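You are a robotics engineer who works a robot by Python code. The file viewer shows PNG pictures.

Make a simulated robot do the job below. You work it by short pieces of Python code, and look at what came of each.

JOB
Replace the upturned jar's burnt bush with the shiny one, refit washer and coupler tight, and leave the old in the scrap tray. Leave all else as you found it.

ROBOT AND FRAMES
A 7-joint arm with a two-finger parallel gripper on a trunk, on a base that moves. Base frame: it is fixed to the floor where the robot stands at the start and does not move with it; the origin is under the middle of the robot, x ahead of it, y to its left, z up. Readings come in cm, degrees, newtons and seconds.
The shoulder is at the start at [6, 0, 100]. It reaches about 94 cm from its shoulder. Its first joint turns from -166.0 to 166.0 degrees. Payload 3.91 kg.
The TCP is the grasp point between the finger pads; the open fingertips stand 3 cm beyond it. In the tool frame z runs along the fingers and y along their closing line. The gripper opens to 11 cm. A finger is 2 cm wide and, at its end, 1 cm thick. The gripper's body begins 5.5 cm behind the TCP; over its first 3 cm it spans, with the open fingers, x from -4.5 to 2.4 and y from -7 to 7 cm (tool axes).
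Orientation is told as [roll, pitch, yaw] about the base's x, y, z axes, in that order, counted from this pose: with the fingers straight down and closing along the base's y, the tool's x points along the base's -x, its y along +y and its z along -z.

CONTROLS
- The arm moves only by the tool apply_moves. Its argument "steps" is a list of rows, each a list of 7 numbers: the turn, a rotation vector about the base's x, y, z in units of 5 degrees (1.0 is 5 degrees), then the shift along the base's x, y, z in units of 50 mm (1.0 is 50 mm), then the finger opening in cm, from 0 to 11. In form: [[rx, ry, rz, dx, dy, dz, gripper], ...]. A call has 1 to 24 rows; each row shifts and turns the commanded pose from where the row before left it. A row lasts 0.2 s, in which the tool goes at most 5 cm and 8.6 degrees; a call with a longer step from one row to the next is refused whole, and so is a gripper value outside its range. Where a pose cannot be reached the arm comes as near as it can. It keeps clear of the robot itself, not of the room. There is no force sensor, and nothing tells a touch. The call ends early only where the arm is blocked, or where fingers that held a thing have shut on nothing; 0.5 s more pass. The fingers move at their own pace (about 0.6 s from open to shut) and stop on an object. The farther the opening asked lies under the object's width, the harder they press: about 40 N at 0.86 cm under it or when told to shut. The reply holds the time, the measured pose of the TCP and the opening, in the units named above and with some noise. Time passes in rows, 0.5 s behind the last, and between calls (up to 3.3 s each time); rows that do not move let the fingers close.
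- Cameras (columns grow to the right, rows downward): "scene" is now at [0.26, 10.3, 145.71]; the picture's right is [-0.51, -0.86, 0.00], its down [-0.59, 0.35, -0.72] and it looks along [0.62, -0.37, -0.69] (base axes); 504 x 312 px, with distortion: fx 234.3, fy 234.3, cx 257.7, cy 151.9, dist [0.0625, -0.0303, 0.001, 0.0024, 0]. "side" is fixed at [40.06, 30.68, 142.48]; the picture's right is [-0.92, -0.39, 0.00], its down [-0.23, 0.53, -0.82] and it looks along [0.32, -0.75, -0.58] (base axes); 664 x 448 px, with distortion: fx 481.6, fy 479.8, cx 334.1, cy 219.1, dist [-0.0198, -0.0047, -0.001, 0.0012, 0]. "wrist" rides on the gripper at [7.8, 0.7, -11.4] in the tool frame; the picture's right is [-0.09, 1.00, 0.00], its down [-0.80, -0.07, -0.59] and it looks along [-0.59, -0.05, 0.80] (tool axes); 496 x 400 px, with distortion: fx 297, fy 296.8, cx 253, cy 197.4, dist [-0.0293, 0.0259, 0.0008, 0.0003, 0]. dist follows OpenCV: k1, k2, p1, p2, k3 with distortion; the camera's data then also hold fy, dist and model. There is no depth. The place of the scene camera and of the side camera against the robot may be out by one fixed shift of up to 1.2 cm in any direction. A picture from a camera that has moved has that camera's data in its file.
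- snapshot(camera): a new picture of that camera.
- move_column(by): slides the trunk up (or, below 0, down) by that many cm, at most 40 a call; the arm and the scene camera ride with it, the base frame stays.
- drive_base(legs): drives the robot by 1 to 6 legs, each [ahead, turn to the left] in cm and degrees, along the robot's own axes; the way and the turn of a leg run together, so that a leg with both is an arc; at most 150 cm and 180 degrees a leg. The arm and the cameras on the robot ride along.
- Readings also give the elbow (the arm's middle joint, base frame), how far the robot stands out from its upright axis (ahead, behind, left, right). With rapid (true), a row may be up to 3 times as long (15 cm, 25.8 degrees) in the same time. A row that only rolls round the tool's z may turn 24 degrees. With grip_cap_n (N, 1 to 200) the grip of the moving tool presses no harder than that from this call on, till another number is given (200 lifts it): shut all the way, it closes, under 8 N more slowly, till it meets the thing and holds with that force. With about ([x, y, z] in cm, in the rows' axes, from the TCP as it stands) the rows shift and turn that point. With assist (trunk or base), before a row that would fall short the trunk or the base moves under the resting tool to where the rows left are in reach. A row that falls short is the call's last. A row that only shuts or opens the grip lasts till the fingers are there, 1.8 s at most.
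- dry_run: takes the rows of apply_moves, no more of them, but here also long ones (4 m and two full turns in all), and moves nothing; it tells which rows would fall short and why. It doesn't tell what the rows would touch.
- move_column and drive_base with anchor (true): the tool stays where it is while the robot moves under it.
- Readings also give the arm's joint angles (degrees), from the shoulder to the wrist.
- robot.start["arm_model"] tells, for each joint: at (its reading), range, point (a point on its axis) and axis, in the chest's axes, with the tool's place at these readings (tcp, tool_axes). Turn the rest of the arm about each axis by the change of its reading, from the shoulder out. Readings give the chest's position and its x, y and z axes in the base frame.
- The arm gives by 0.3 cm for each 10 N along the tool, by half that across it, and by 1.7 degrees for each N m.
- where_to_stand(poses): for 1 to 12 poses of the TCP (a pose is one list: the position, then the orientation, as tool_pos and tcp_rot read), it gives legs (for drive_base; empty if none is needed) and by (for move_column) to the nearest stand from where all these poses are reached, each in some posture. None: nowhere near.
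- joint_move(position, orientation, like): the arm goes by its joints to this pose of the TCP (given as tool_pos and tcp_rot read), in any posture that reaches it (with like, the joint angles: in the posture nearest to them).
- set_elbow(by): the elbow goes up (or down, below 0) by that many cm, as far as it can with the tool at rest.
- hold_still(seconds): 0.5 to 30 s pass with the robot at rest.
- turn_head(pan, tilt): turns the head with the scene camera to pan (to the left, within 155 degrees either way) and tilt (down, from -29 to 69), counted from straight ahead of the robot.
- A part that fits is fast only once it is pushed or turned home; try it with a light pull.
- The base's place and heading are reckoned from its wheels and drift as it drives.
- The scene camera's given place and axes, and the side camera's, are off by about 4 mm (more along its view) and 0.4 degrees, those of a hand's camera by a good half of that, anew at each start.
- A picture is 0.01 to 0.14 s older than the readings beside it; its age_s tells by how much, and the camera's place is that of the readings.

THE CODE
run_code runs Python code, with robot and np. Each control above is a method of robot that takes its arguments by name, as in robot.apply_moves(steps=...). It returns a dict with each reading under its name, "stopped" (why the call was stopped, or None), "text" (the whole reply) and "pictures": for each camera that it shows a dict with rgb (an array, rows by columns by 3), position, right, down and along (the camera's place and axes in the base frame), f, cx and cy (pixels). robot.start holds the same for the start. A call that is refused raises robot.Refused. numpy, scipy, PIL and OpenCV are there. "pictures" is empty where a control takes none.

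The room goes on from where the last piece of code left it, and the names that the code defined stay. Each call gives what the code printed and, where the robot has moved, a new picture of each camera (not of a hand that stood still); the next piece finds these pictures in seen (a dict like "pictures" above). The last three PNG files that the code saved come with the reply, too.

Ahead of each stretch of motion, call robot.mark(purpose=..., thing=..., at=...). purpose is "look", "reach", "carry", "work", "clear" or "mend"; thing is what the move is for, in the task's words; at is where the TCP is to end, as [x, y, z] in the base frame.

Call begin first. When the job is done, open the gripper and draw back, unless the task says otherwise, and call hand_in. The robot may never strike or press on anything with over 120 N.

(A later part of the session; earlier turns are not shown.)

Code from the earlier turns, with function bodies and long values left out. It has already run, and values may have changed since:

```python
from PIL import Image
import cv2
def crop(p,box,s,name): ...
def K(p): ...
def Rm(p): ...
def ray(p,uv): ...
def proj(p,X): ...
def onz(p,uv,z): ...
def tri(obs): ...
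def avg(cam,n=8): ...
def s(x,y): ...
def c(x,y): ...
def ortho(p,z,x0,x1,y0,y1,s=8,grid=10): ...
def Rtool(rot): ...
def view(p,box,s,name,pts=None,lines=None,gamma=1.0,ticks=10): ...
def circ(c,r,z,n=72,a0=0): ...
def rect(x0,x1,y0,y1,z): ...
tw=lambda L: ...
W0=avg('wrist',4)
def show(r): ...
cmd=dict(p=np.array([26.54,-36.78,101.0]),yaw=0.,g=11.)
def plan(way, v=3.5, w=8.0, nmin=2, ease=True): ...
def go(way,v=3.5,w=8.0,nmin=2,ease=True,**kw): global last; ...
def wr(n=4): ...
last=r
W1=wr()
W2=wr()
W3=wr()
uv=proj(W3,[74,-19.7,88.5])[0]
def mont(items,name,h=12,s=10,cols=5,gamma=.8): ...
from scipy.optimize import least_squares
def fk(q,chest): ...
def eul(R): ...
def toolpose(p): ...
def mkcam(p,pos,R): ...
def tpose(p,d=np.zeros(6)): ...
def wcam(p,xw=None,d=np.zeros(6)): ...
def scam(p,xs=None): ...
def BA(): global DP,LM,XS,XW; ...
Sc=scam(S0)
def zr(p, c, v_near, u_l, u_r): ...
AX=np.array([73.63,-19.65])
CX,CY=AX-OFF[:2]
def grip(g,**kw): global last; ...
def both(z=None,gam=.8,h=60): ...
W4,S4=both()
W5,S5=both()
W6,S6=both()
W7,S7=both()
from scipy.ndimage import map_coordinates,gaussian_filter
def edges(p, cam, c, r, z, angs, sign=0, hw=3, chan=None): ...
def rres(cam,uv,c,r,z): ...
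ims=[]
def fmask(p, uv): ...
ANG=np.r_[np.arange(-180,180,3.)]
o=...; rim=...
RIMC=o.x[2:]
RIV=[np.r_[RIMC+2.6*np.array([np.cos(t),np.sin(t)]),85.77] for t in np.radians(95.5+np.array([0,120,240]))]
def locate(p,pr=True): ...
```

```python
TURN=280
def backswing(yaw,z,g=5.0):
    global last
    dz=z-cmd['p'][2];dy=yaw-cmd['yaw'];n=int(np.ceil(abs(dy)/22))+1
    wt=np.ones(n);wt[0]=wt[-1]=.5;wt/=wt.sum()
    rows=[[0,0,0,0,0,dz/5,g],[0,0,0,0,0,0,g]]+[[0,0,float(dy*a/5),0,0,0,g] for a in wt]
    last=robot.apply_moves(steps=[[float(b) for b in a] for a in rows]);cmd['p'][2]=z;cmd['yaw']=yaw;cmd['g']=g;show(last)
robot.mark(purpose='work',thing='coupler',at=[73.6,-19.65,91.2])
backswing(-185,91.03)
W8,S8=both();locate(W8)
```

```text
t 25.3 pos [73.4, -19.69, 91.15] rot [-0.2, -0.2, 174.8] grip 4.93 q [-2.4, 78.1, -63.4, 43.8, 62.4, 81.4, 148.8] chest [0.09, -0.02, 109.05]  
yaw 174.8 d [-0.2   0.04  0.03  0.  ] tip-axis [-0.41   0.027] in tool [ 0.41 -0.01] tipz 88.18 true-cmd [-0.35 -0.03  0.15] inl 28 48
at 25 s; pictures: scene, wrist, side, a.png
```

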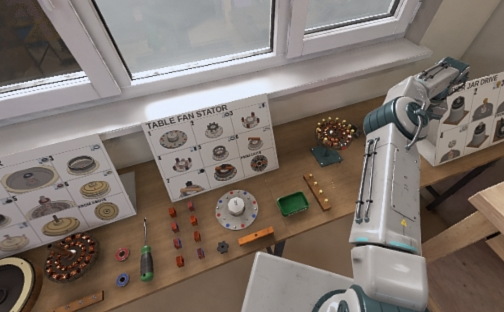

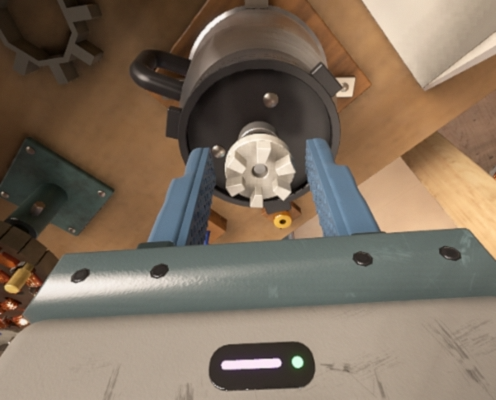

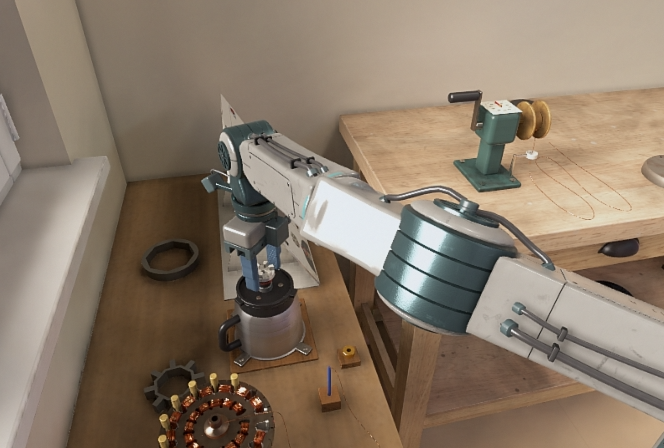

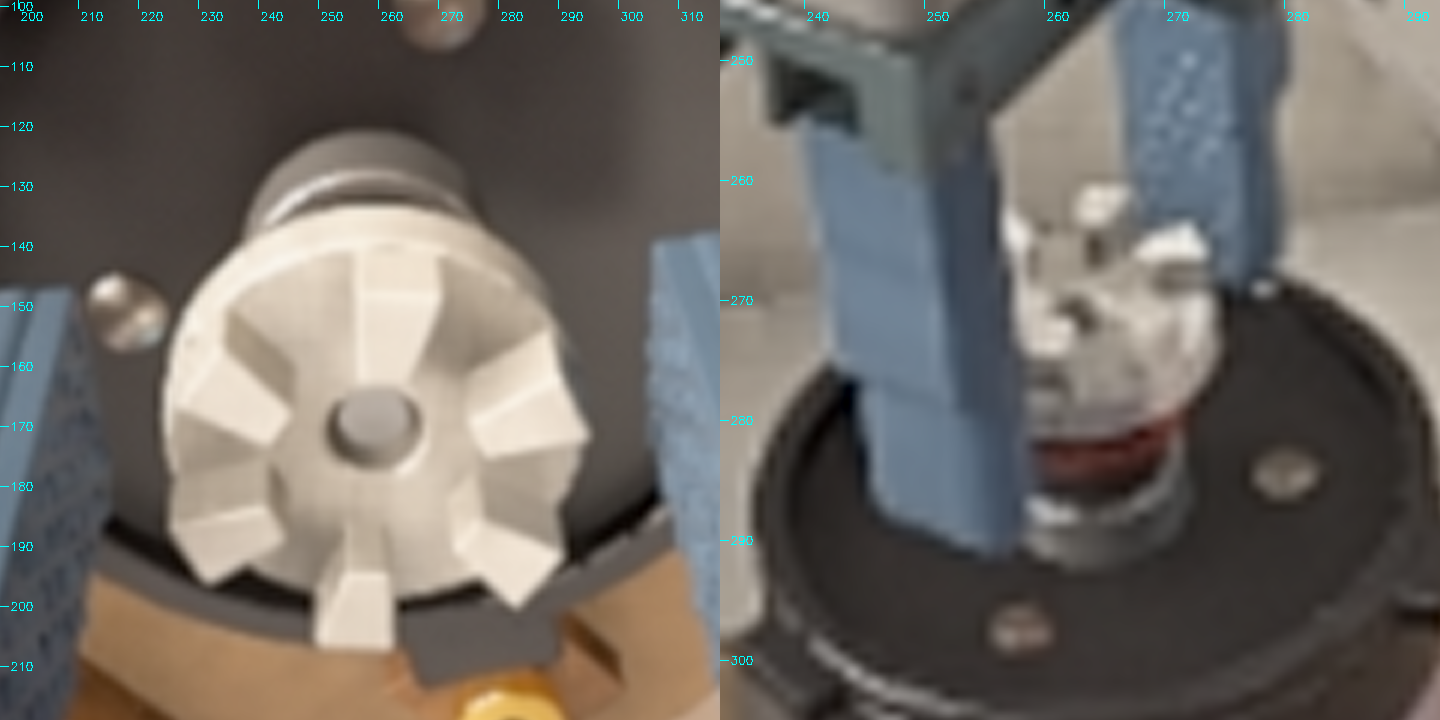

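```python
OFF=np.array([.055,-.045,.06])
def wr(n=4):
    p=avg('wrist',n); p['read']=np.array(last['tool_pos']);p['tp']=cmd['p']+OFF;p['tr']=np.array([-.15,0,cmd['yaw']]);p['g']=last['grip_width'];p['cmd']=np.r_[cmd['p'],cmd['yaw']];p['q']=last['joint angles'];p['chest']=last['chest position']; return p
W8['tp']=cmd['p']+OFF;locate(W8)
grip(0)
go([(CX,CY,91.33,115,0)],w=8.5)
TURN+=300
W9,S9=both();locate(W9)
```

```text
yaw 174.8 d [ 0.06  0.04  0.02 -1.3 ] tip-axis [0.06  0.054] in tool [-0.054  0.06 ] tipz 88.11 true-cmd [ 0.12 -0.01  0.08] inl 75 92
t 26.4 pos [73.32, -19.69, 91.14] rot [-0.2, -0.1, 174.8] grip 3.45 q [-2.9, 78.8, -65.7, 44.2, 64.6, 82.0, 148.2] chest [0.07, -0.02, 109.05]  
cmd [ 73.55 -19.62  91.33 115.     0.  ] 37 rows
t 34.5 pos [73.56, -19.59, 91.18] rot [0.5, -0.2, 115.1] grip 3.45 q [5.4, 69.7, -31.4, 43.7, 30.5, 72.7, -142.5] chest [0.08, 0.04, 109.08]  
yaw 115.0 d [-0.05  0.01 -0.16 -0.92] tip-axis [-0.037  0.022] in tool [ 0.036 -0.025] tipz 88.23 true-cmd [ 0.   -0.03 -0.1 ] inl 74 97
at 34 s; pictures: scene, wrist, side, a.png
```

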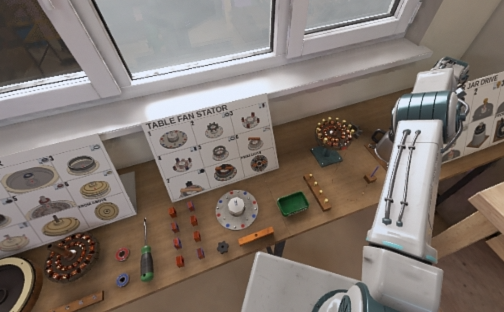

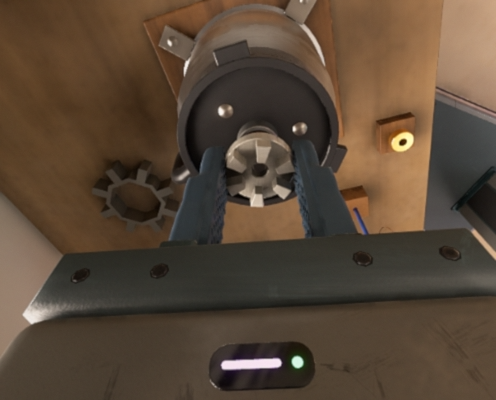

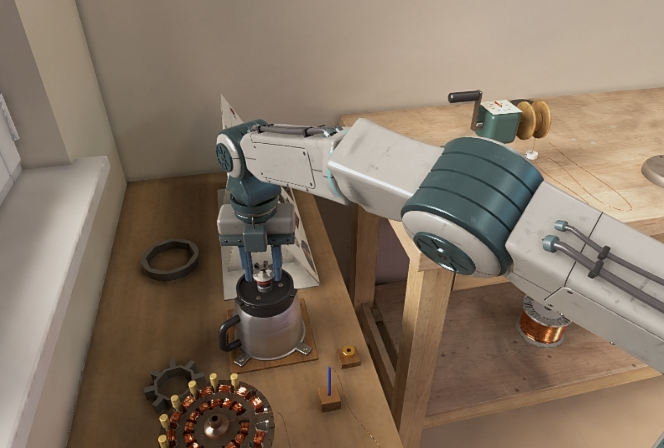

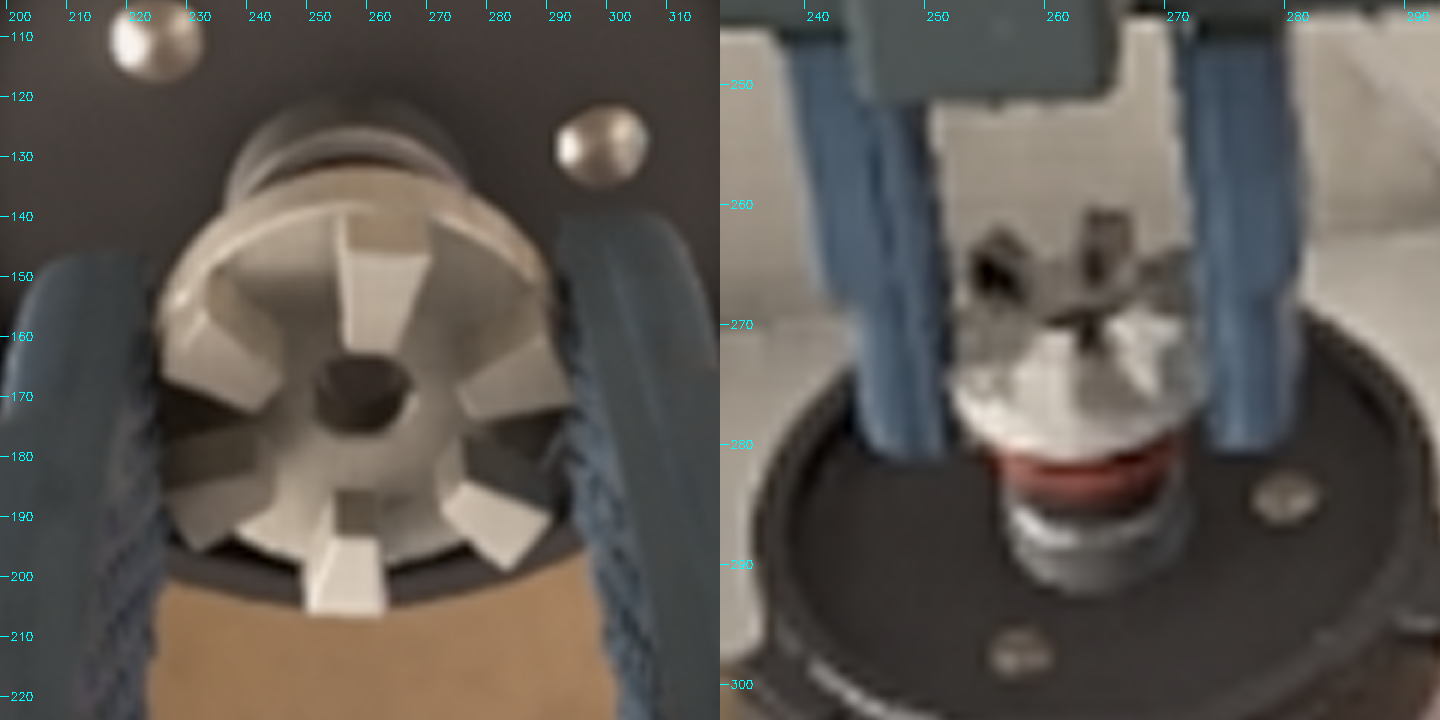

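```python
go([(CX,CY,91.6,115,0)],nmin=1,ease=False)
W10,S10=both();locate(W10)
```

```text
cmd [ 73.55 -19.62  91.6  115.     0.  ] 1 rows
t 34.8 pos [73.56, -19.59, 91.18] rot [0.6, -0.2, 115.1] grip 3.45 q [5.4, 69.6, -31.4, 43.8, 30.4, 72.8, -142.6] chest [0.2, 0.01, 109.2]  
yaw 115.0 d [-0.05  0.01 -0.42 -0.94] tip-axis [-0.038  0.02 ] in tool [ 0.034 -0.026] tipz 88.24 true-cmd [ 0.   -0.03 -0.36] inl 77 97
at 35 s; pictures: scene, wrist, side, a.png
```

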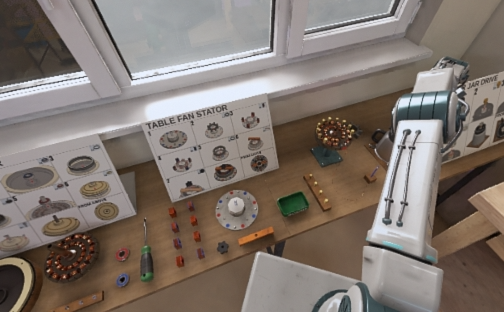

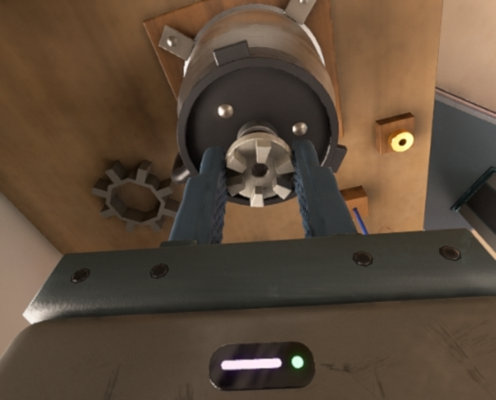

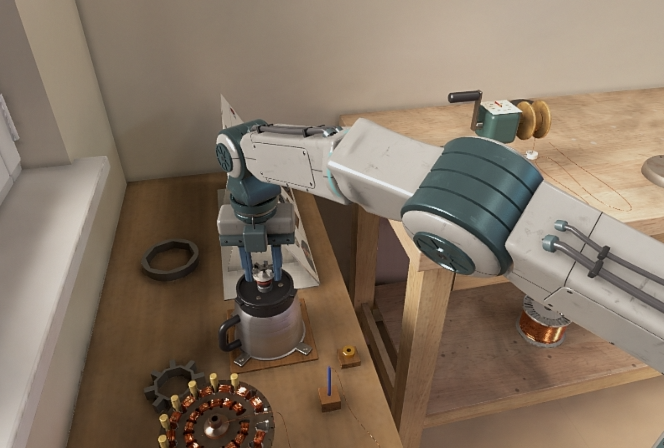

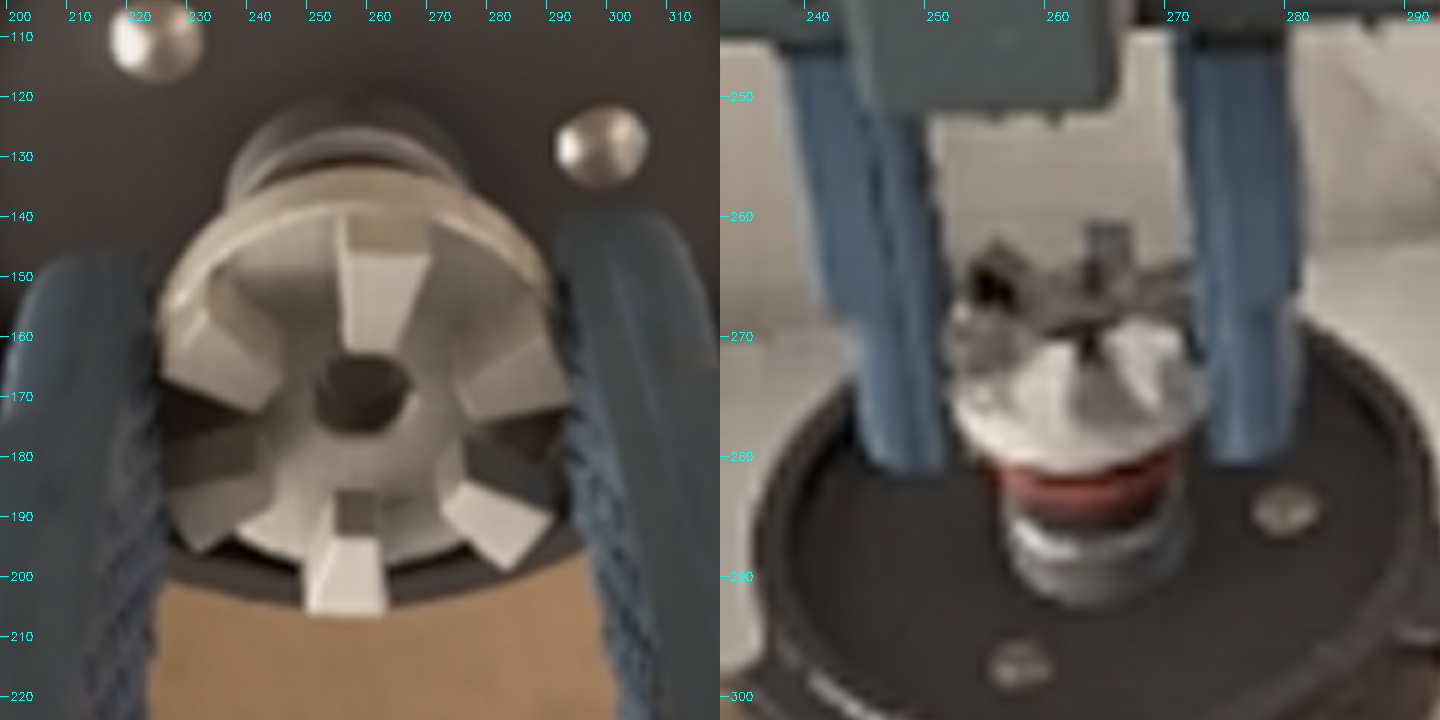

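```python
def unscrew_stroke():
    global TURN,Wl,Sl
    z0=90.96+TURN/360*.125
    backswing(-185,z0);grip(0)
    for y in(-75,35,115):
        TURN+=y-cmd['yaw']
        go([(CX,CY,90.96+TURN/360*.125+.22,y,0)],w=8.5)
        Wl,Sl=both();tip=locate(Wl);print('TURN',TURN)
        if Wl['d'][2]>-.09: print('free?');return True
    return False
free=unscrew_stroke()
```

```text
t 38.7 pos [73.7, -19.71, 91.36] rot [0.2, -0.1, 174.6] grip 4.95 q [-2.7, 78.1, -64.4, 43.9, 62.9, 81.6, 149.0] chest [0.03, -0.03, 109.01]  
t 39.2 pos [73.71, -19.71, 91.35] rot [0.2, -0.1, 174.6] grip 3.48 q [-2.7, 78.1, -64.4, 43.9, 62.9, 81.6, 149.0] chest [0.03, -0.04, 109.01]  
cmd [ 73.55 -19.62  91.42 -75.     0.  ] 14 rows
t 42.4 pos [73.67, -19.69, 91.39] rot [0.3, -0.2, -75.2] grip 3.45 q [-1.3, 74.7, -55.3, 45.0, 54.3, 78.1, 40.2] chest [0.13, 0.03, 108.88]  
yaw -75.0 d [ 0.02  0.08 -0.05  0.08] tip-axis [0.02  0.083] in tool [-0.075 -0.041] tipz 88.43 true-cmd [0.08 0.03 0.01] inl 72 99
TURN 690
free?
at 42 s; pictures: scene, wrist, side, a.png
```

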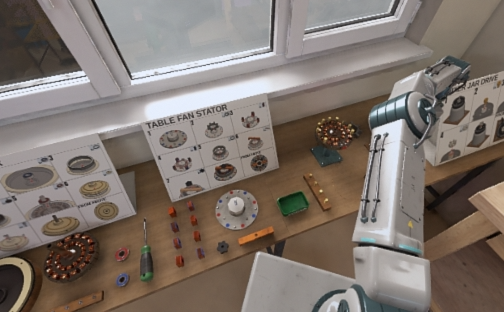

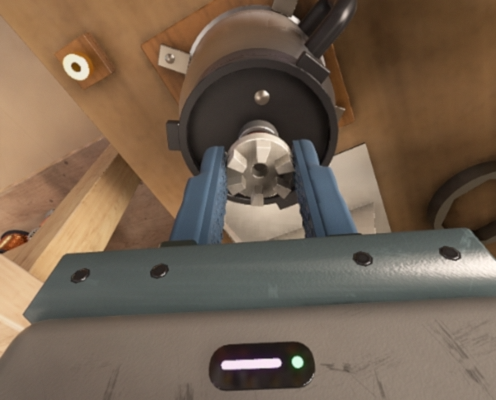

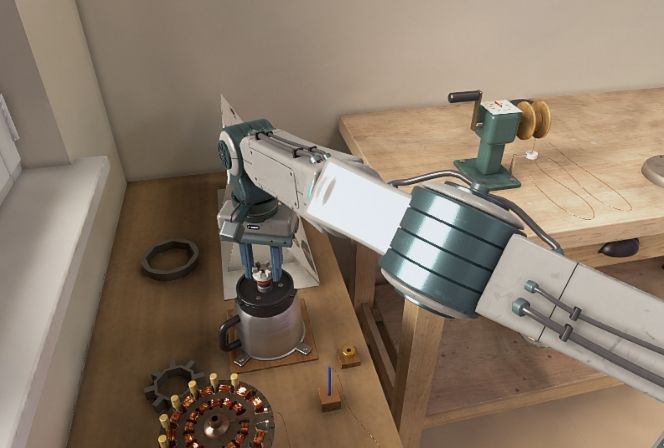

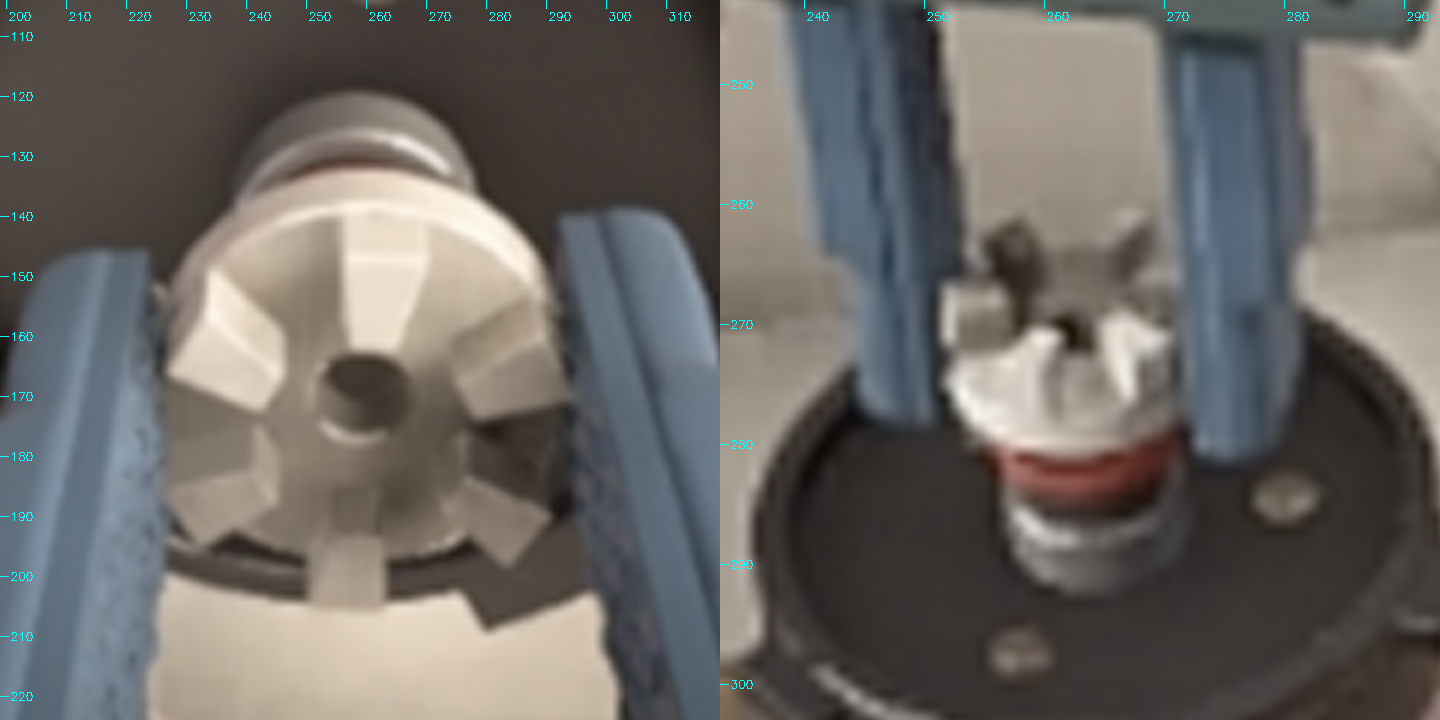

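```python
go([(CX,CY,91.72,35,0)],w=8.5);TURN+=110
W11,S11=both();locate(W11);print(TURN)
```

```text
cmd [ 73.55 -19.62  91.72  35.     0.  ] 14 rows
t 45.5 pos [73.5, -19.83, 91.46] rot [0.3, 0.0, 34.6] grip 3.45 q [2.0, 71.8, -43.2, 44.2, 42.4, 75.2, -66.2] chest [0.09, -0.08, 109.14]  
yaw 35.0 d [-0.14 -0.31  0.49 -0.  ] tip-axis [-0.13 -0.31] in tool [-0.285  0.18 ] tipz 89.27 true-cmd [-0.09 -0.35  0.55] inl 40 57
800
at 45 s; pictures: scene, wrist, side, a.png
```

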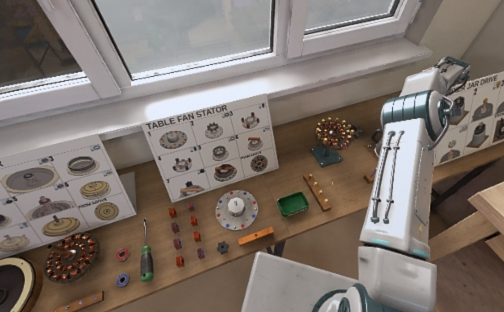

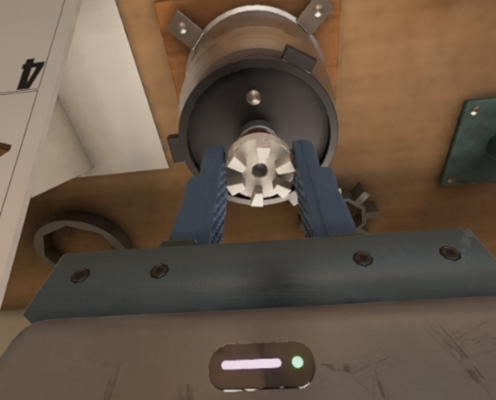

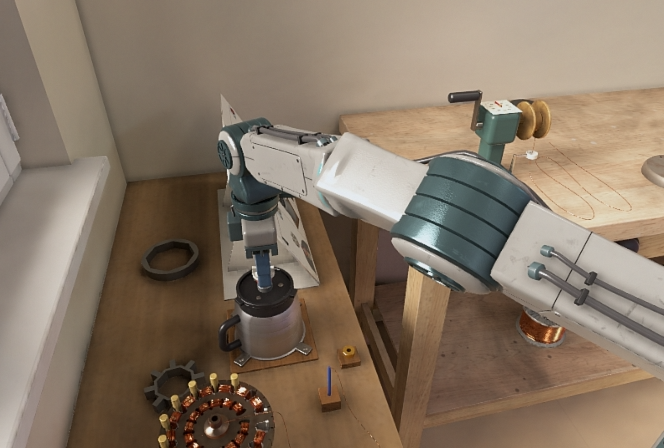

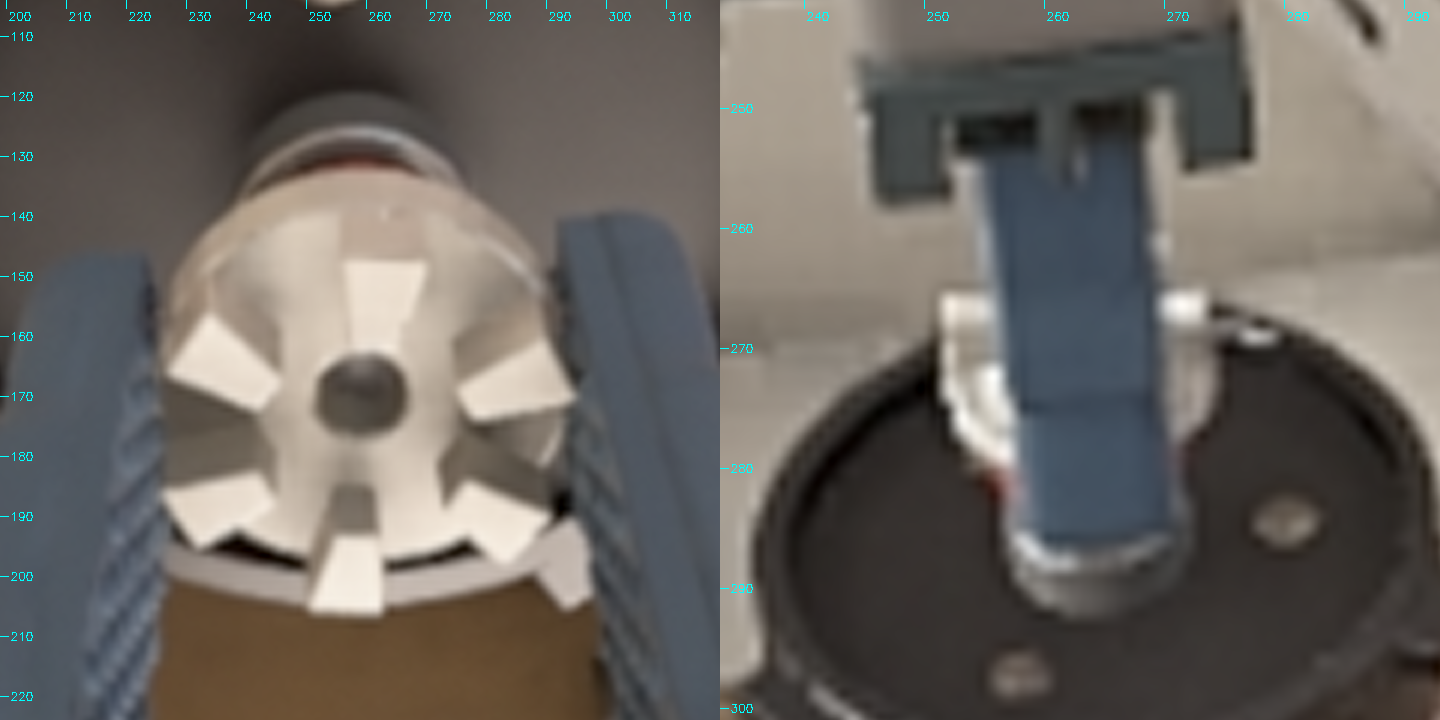

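```python
go([(CX,CY,91.72,115,0)],w=8.5);TURN+=80
W12,S12=both();locate(W12);print(TURN)
```

```text
cmd [ 73.55 -19.62  91.72 115.     0.  ] 11 rows
t 48.2 pos [73.53, -19.83, 91.49] rot [0.1, -0.1, 115.0] grip 3.45 q [5.7, 69.2, -30.6, 44.0, 29.9, 72.5, -142.4] chest [0.09, 0.05, 109.06]  
yaw 115.0 d [-0.02 -0.05 -0.31 -0.3 ] tip-axis [-0.003 -0.045] in tool [-0.04  -0.021] tipz 88.47 true-cmd [ 0.04 -0.1  -0.25] inl 97 113
880
at 48 s; pictures: scene, wrist, side, a.png
```

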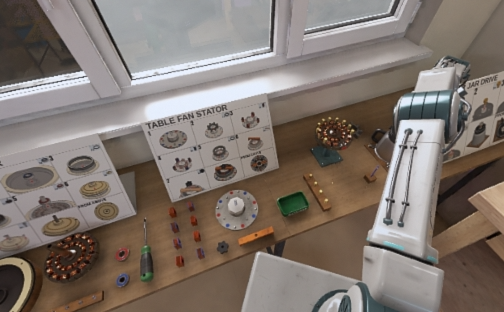

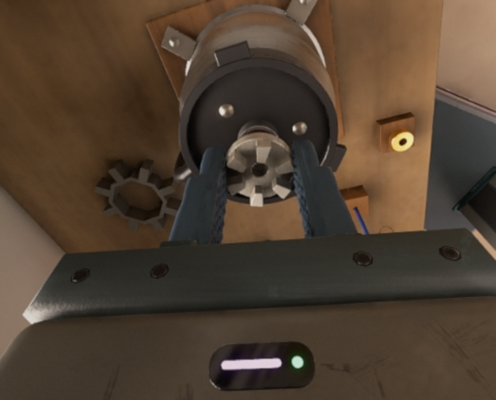

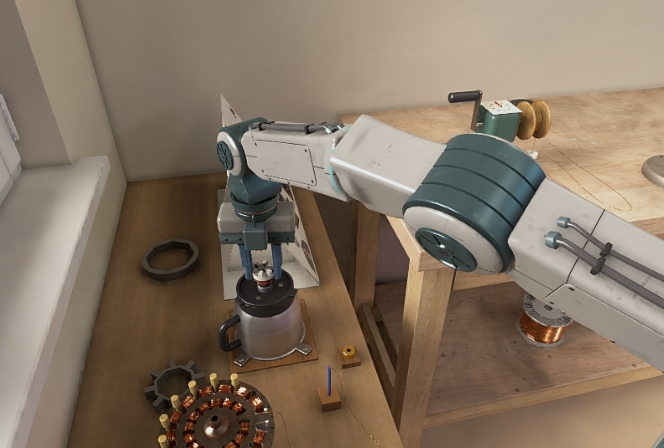

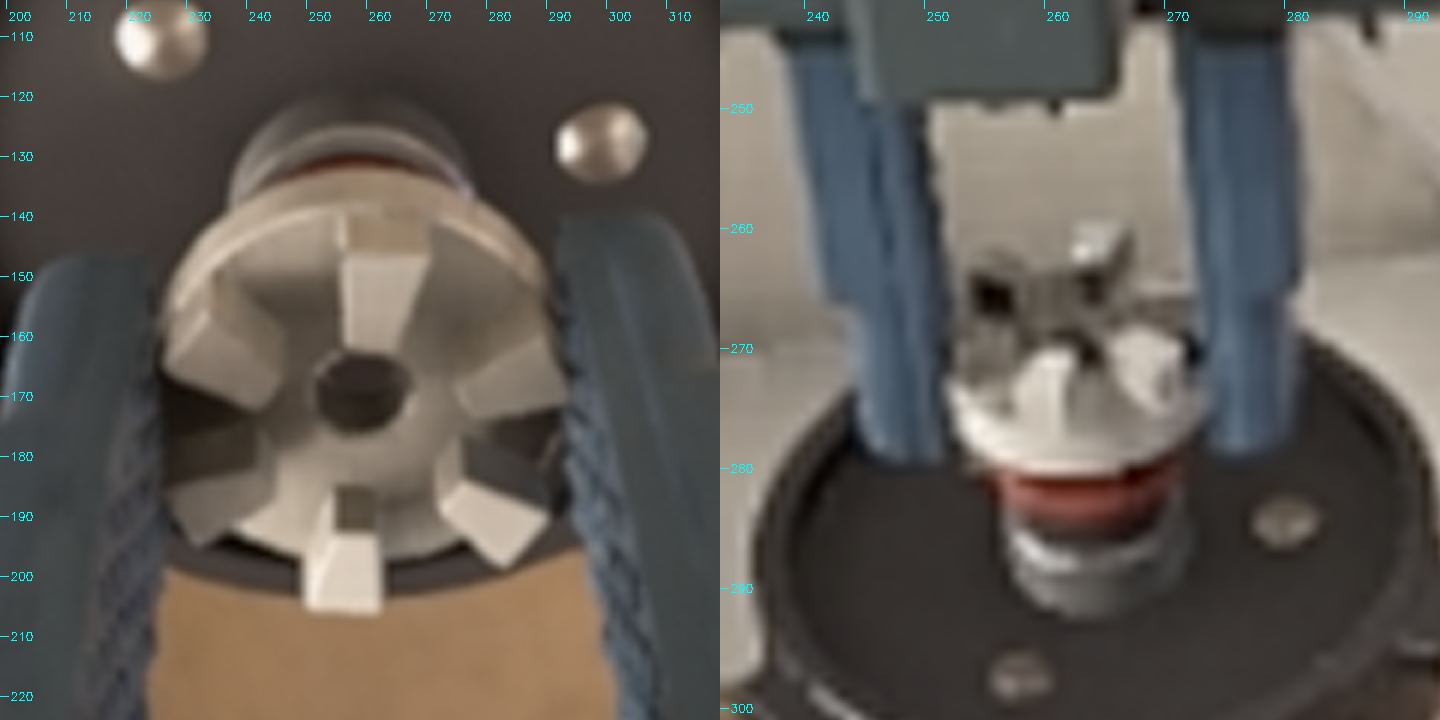

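```python
PITCH=.15
def unscrew_stroke():
    global TURN,Wl,Sl
    backswing(-185,90.94+TURN/360*PITCH);grip(0)
    for y in(35,115):
        TURN+=y-cmd['yaw']
        go([(CX,CY,90.96+TURN/360*PITCH+.35,y,0)],w=8.5)
        Wl,Sl=both();tip=locate(Wl);print('TURN',TURN)
        if last['tool_pos'][2]>cmd['p'][2]-.1: print('free?');return True
    return False
free=unscrew_stroke()
```

```text
t 52.0 pos [73.51, -19.86, 91.46] rot [-0.2, -0.3, 174.8] grip 5.05 q [-2.5, 78.3, -64.7, 43.6, 63.4, 82.1, 148.7] chest [0.02, -0.08, 109.08]  
t 52.9 pos [73.52, -19.81, 91.46] rot [0.1, -0.2, 174.8] grip 3.44 q [-2.6, 78.3, -64.6, 43.7, 63.3, 82.0, 148.8] chest [0.02, -0.06, 109.08]  
cmd [ 73.55 -19.62  91.77  35.     0.  ] 27 rows
t 59.0 pos [73.57, -19.85, 91.51] rot [0.1, 0.2, 34.9] grip 3.47 q [2.1, 71.6, -42.3, 44.1, 41.2, 74.9, -66.0] chest [0.18, 0.01, 109.13]  
yaw 35.0 d [-0.04 -0.03 -0.41 -0.57] tip-axis [-0.027 -0.034] in tool [-0.042  0.013] tipz 88.42 true-cmd [ 0.02 -0.08 -0.35] inl 75 86
TURN 1100
cmd [ 73.55 -19.62  91.8  115.     0.  ] 11 rows
t 61.5 pos [73.56, -19.85, 91.54] rot [0.0, 0.2, 115.1] grip 3.46 q [5.2, 69.0, -31.6, 44.6, 30.8, 72.2, -142.9] chest [0.17, -0.04, 109.11]  
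yaw 115.0 d [-0.01 -0.04 -0.32 -0.28] tip-axis [ 0.008 -0.031] in tool [-0.031 -0.006] tipz 88.54 true-cmd [ 0.05 -0.09 -0.26] inl 94 109
TURN 1180.0
at 61 s; pictures: scene, wrist, side, a.png
```

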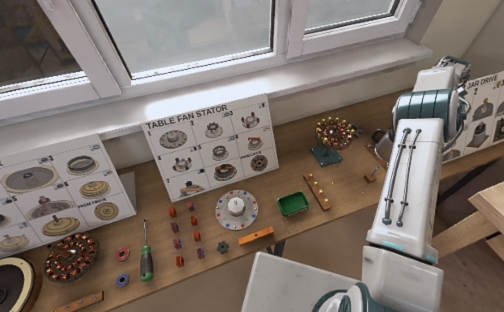

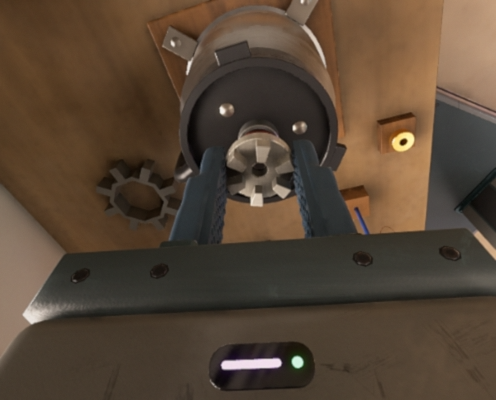

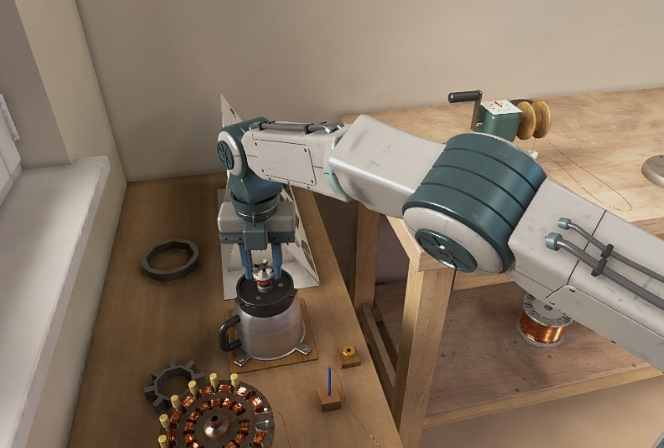

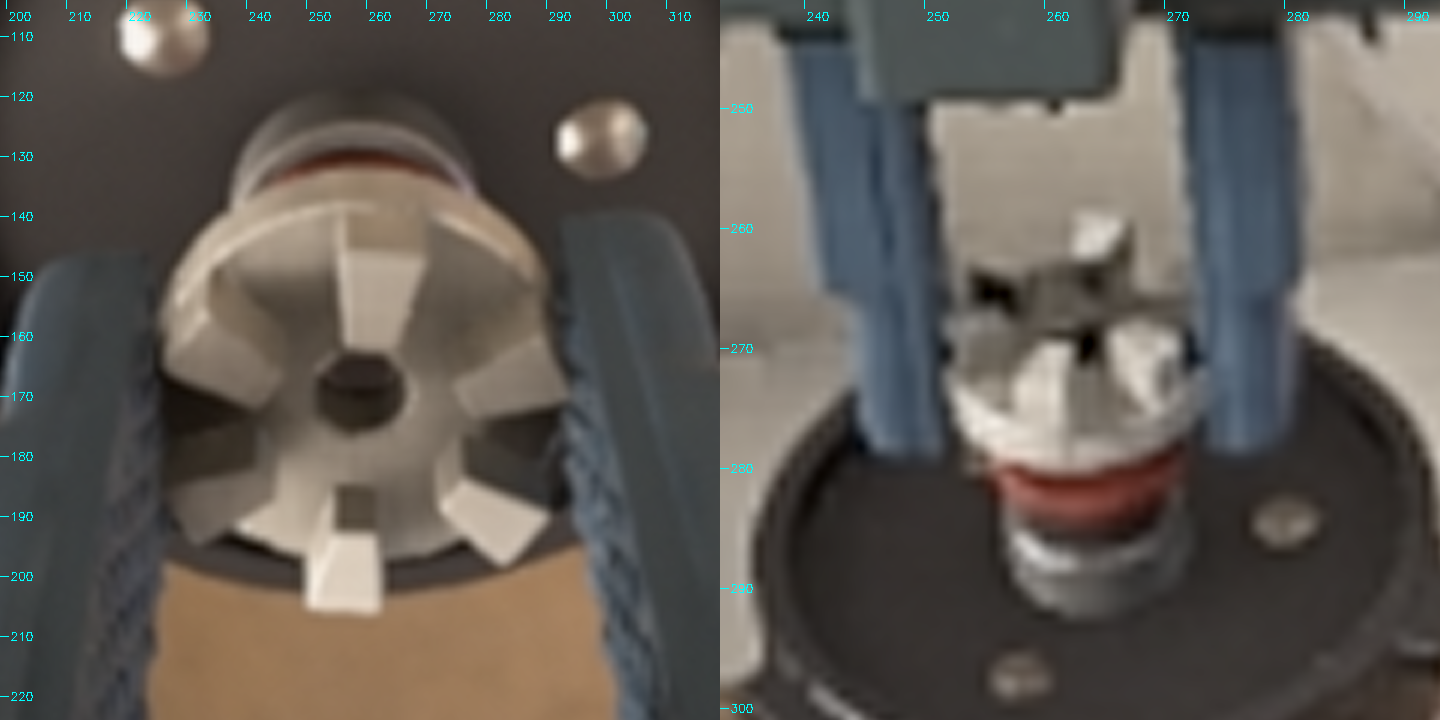

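```python
PITCH=.135
def unscrew_stroke():
    global TURN,Wl,Sl
    backswing(-185,90.94+TURN/360*PITCH);grip(0)
    TURN+=300
    go([(CX,CY,90.96+TURN/360*PITCH+.35,115,0)],w=13.7,rapid=True)
    Wl,Sl=both();tip=locate(Wl);print('TURN',TURN)
    return Wl['d'][2]>-.12
free=unscrew_stroke();print(free)
```

```text
t 65.2 pos [73.6, -19.82, 91.53] rot [-0.2, -0.2, 174.5] grip 5.05 q [-2.7, 78.3, -65.1, 43.6, 63.9, 82.3, 149.0] chest [0.12, -0.03, 109.16]  
t 66.2 pos [73.58, -19.69, 91.53] rot [-0.2, -0.2, 174.5] grip 3.45 q [-2.8, 78.3, -65.1, 43.9, 63.8, 82.2, 148.8] chest [0.08, 0.06, 109.02]  
cmd [ 73.55 -19.62  91.86 115.     0.  ] 23 rows
t 71.2 pos [73.54, -19.67, 92.01] rot [-0.2, -0.2, 114.9] grip 3.48 q [5.0, 68.9, -32.3, 44.6, 31.7, 72.7, -143.1] chest [0.09, 0.06, 109.06]  
yaw 115.0 d [-0.04 -0.01  0.08 -0.3 ] tip-axis [-0.03  -0.005] in tool [ 0.008 -0.03 ] tipz 89.00 true-cmd [ 0.01 -0.06  0.14] inl 90 113
TURN 1480.0
True
at 71 s; pictures: scene, wrist, side, a.png
```

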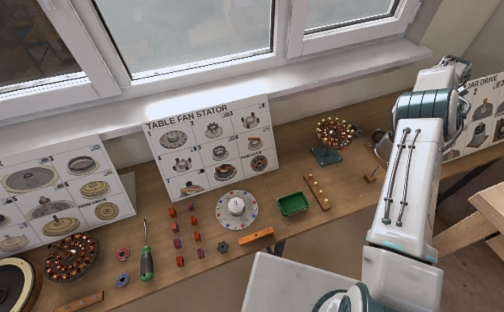

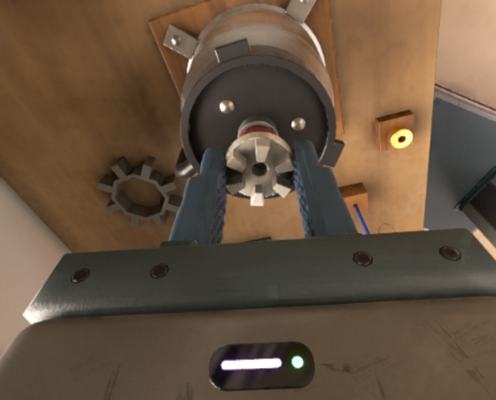

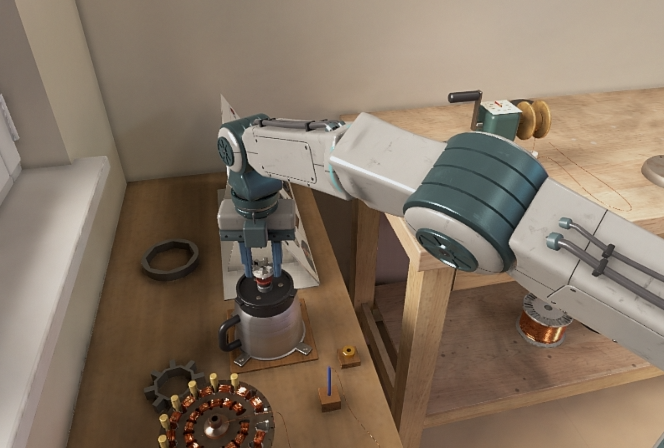

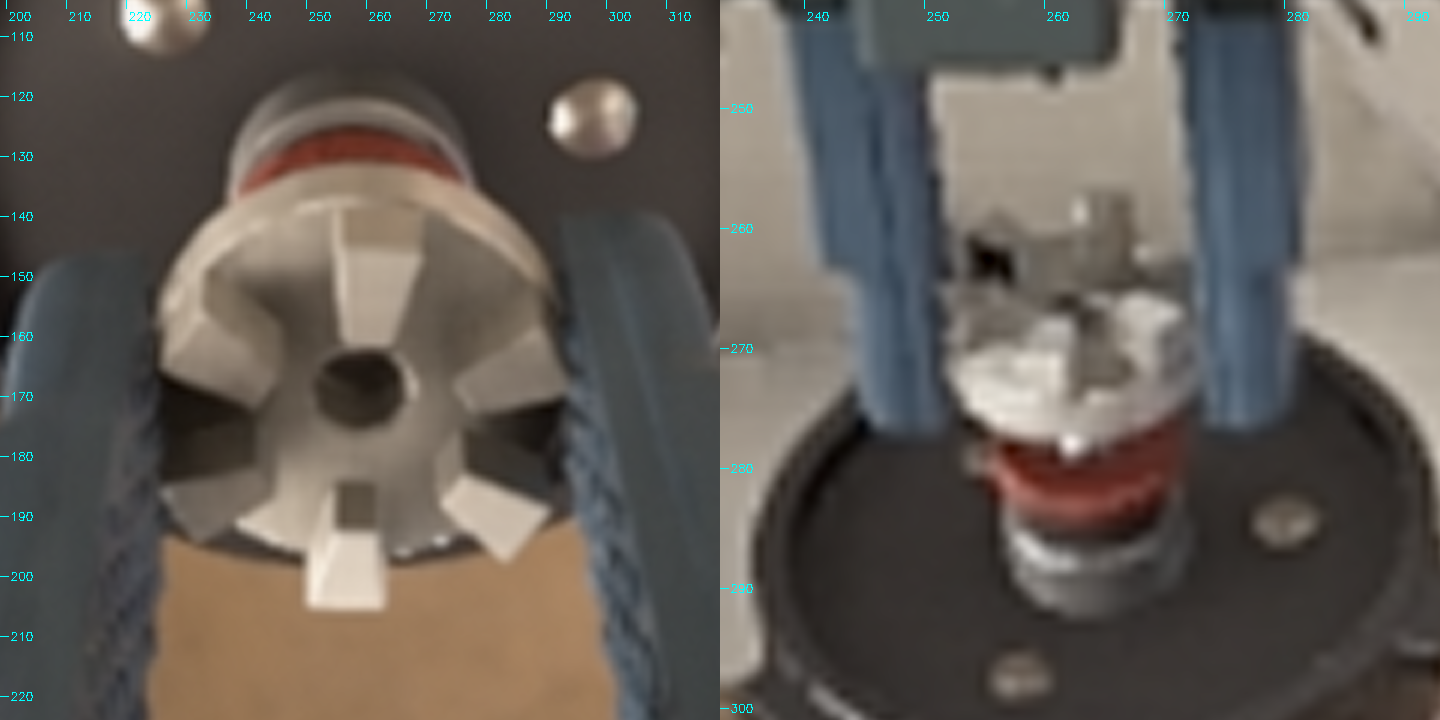

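```python
Wfree=Wl
def lineplane(p,a,b):
    o,d1=ray(p,a);_,d2=ray(p,b);return o,np.cross(d1,d2)
def hit(p,uv,pl):
    o,d=ray(p,uv);return o+d*((pl[0]-o)@pl[1])/(d@pl[1])
view(wcam(W0),(0,0,260,260),3,'a.png',ticks=20,pts=[onz(Sc,(421,250),z) for z in (80,84,88,92)]+[onz(Sc,(550,238.5),z) for z in (80,84,88,92)])
view(wcam(W1),(0,0,260,200),4,'b.png',ticks=20,pts=[onz(Sc,(421,250),z) for z in (80,84,88,92)]+[onz(Sc,(395,205),z) for z in (80,84,88,92)])
view(Sc,(330,170,570,300),4,'c.png',ticks=20,pts=[onz(Sc,(421,250),80),onz(Sc,(395,205),80),onz(Sc,(550,238.5),80)])
for z in (80,84,88,92): print(onz(Sc,(421,250),z).round(1),onz(Sc,(395,205),z).round(1))
```

```text
[ 53.2 -46.7  80. ] [ 62.9 -60.4  80. ]
[ 52.4 -41.7  84. ] [ 61.5 -54.6  84. ]
[ 51.5 -36.8  88. ] [ 60.  -48.7  88. ]
[ 50.7 -31.8  92. ] [ 58.5 -42.9  92. ]
at 71 s; pictures: a.png, b.png, c.png
```

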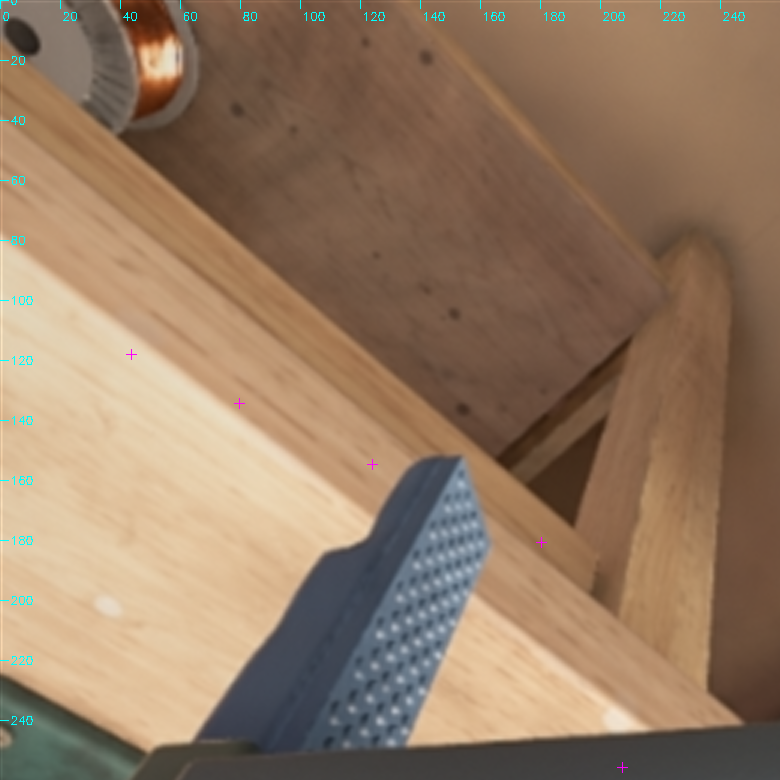

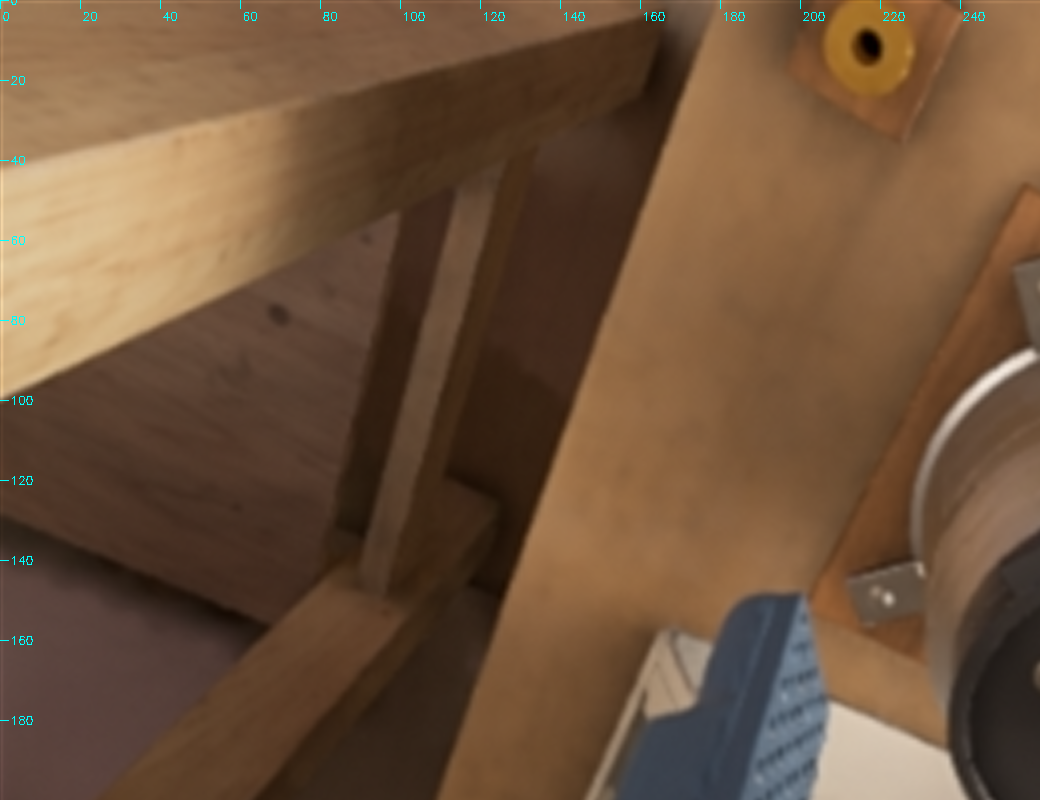

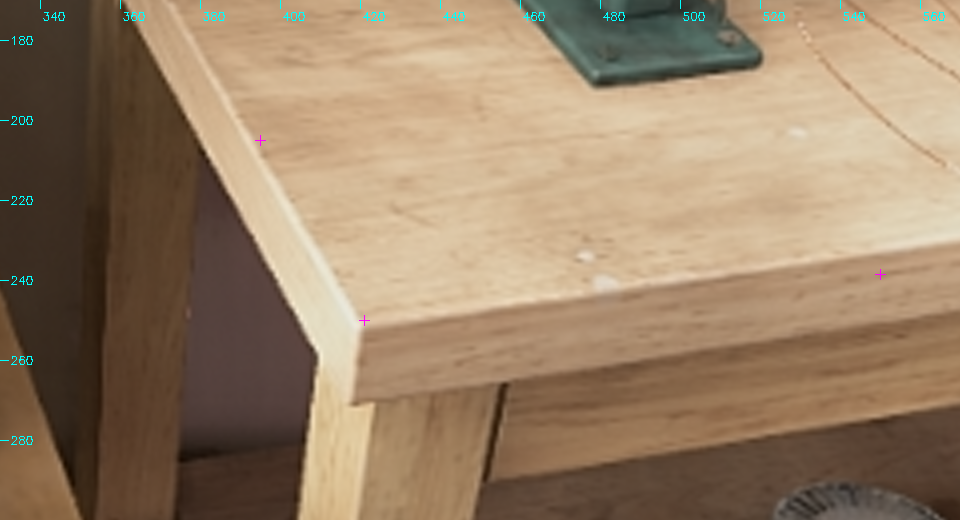

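```python
X,e=tri([(Sc,(481,241)),(wcam(W0),(206,240))]);print(X,e);assert X[2]<84
PC=np.array([64.3,-28.8])
robot.mark(purpose='carry',thing='coupler',at=[64.3,-28.8,77.3])
go([(CX,CY,93.8,115,0)],v=.8)
assert last['tool_pos'][2]>93.5 and last['grip_width']>3
go([(CX-1.5,CY-1,94.3,100,0),(66.3,-25.8,93,45,0)],w=8.5)
W13=wr();S13=avg('side',6)
uv=proj(wcam(W13),[*AX,87])[0]
view(W13,(uv[0]-40,uv[1]-35,uv[0]+40,uv[1]+35),12,'a.png',gamma=.7)
view(S13,(240,258,290,303),20,'b.png',gamma=.7,ticks=5)
```

```text
[ 42.17 -43.86  87.81] [0.01, 0.01]
Traceback (most recent call last):
  File "code33", line 2, in <module>
    X,e=tri([(Sc,(481,241)),(wcam(W0),(206,240))]);print(X,e);assert X[2]<84
                                                                     ^^^^^^^
AssertionError
at 71 s; pictures: none, as the robot has not moved
```

```python
PC=np.array([64.4,-28.7])
robot.mark(purpose='carry',thing='coupler',at=[64.4,-28.7,77.3])
go([(CX,CY,93.8,115,0)],v=.8)
assert last['tool_pos'][2]>93.5 and last['grip_width']>3
go([(CX-1.5,CY-1,94.3,100,0),(66.3,-25.8,93,45,0)],w=8.5)
W13=wr();S13=avg('side',6)
uv=proj(wcam(W13),[*AX,87])[0]
view(W13,(uv[0]-40,uv[1]-35,uv[0]+40,uv[1]+35),12,'a.png',gamma=.7)
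view(S13,(240,258,290,303),20,'b.png',gamma=.7,ticks=5)
```

```text
cmd [ 73.55 -19.62  93.8  115.     0.  ] 4 rows
t 72.4 pos [73.61, -19.74, 93.98] rot [-0.2, 0.1, 114.7] grip 3.48 q [5.3, 67.7, -32.3, 43.6, 31.0, 74.5, -142.5] chest [0.08, 0.06, 109.06]  
cmd [ 66.3 -25.8  93.   45.    0. ] 10 rows
t 75.0 pos [66.43, -25.93, 93.19] rot [0.1, 0.1, 44.8] grip 3.48 q [2.3, 62.7, -44.3, 64.2, 41.9, 68.2, -89.7] chest [0.08, 0.07, 109.0]
at 75 s; pictures: scene, wrist, side, a.png, b.png
```

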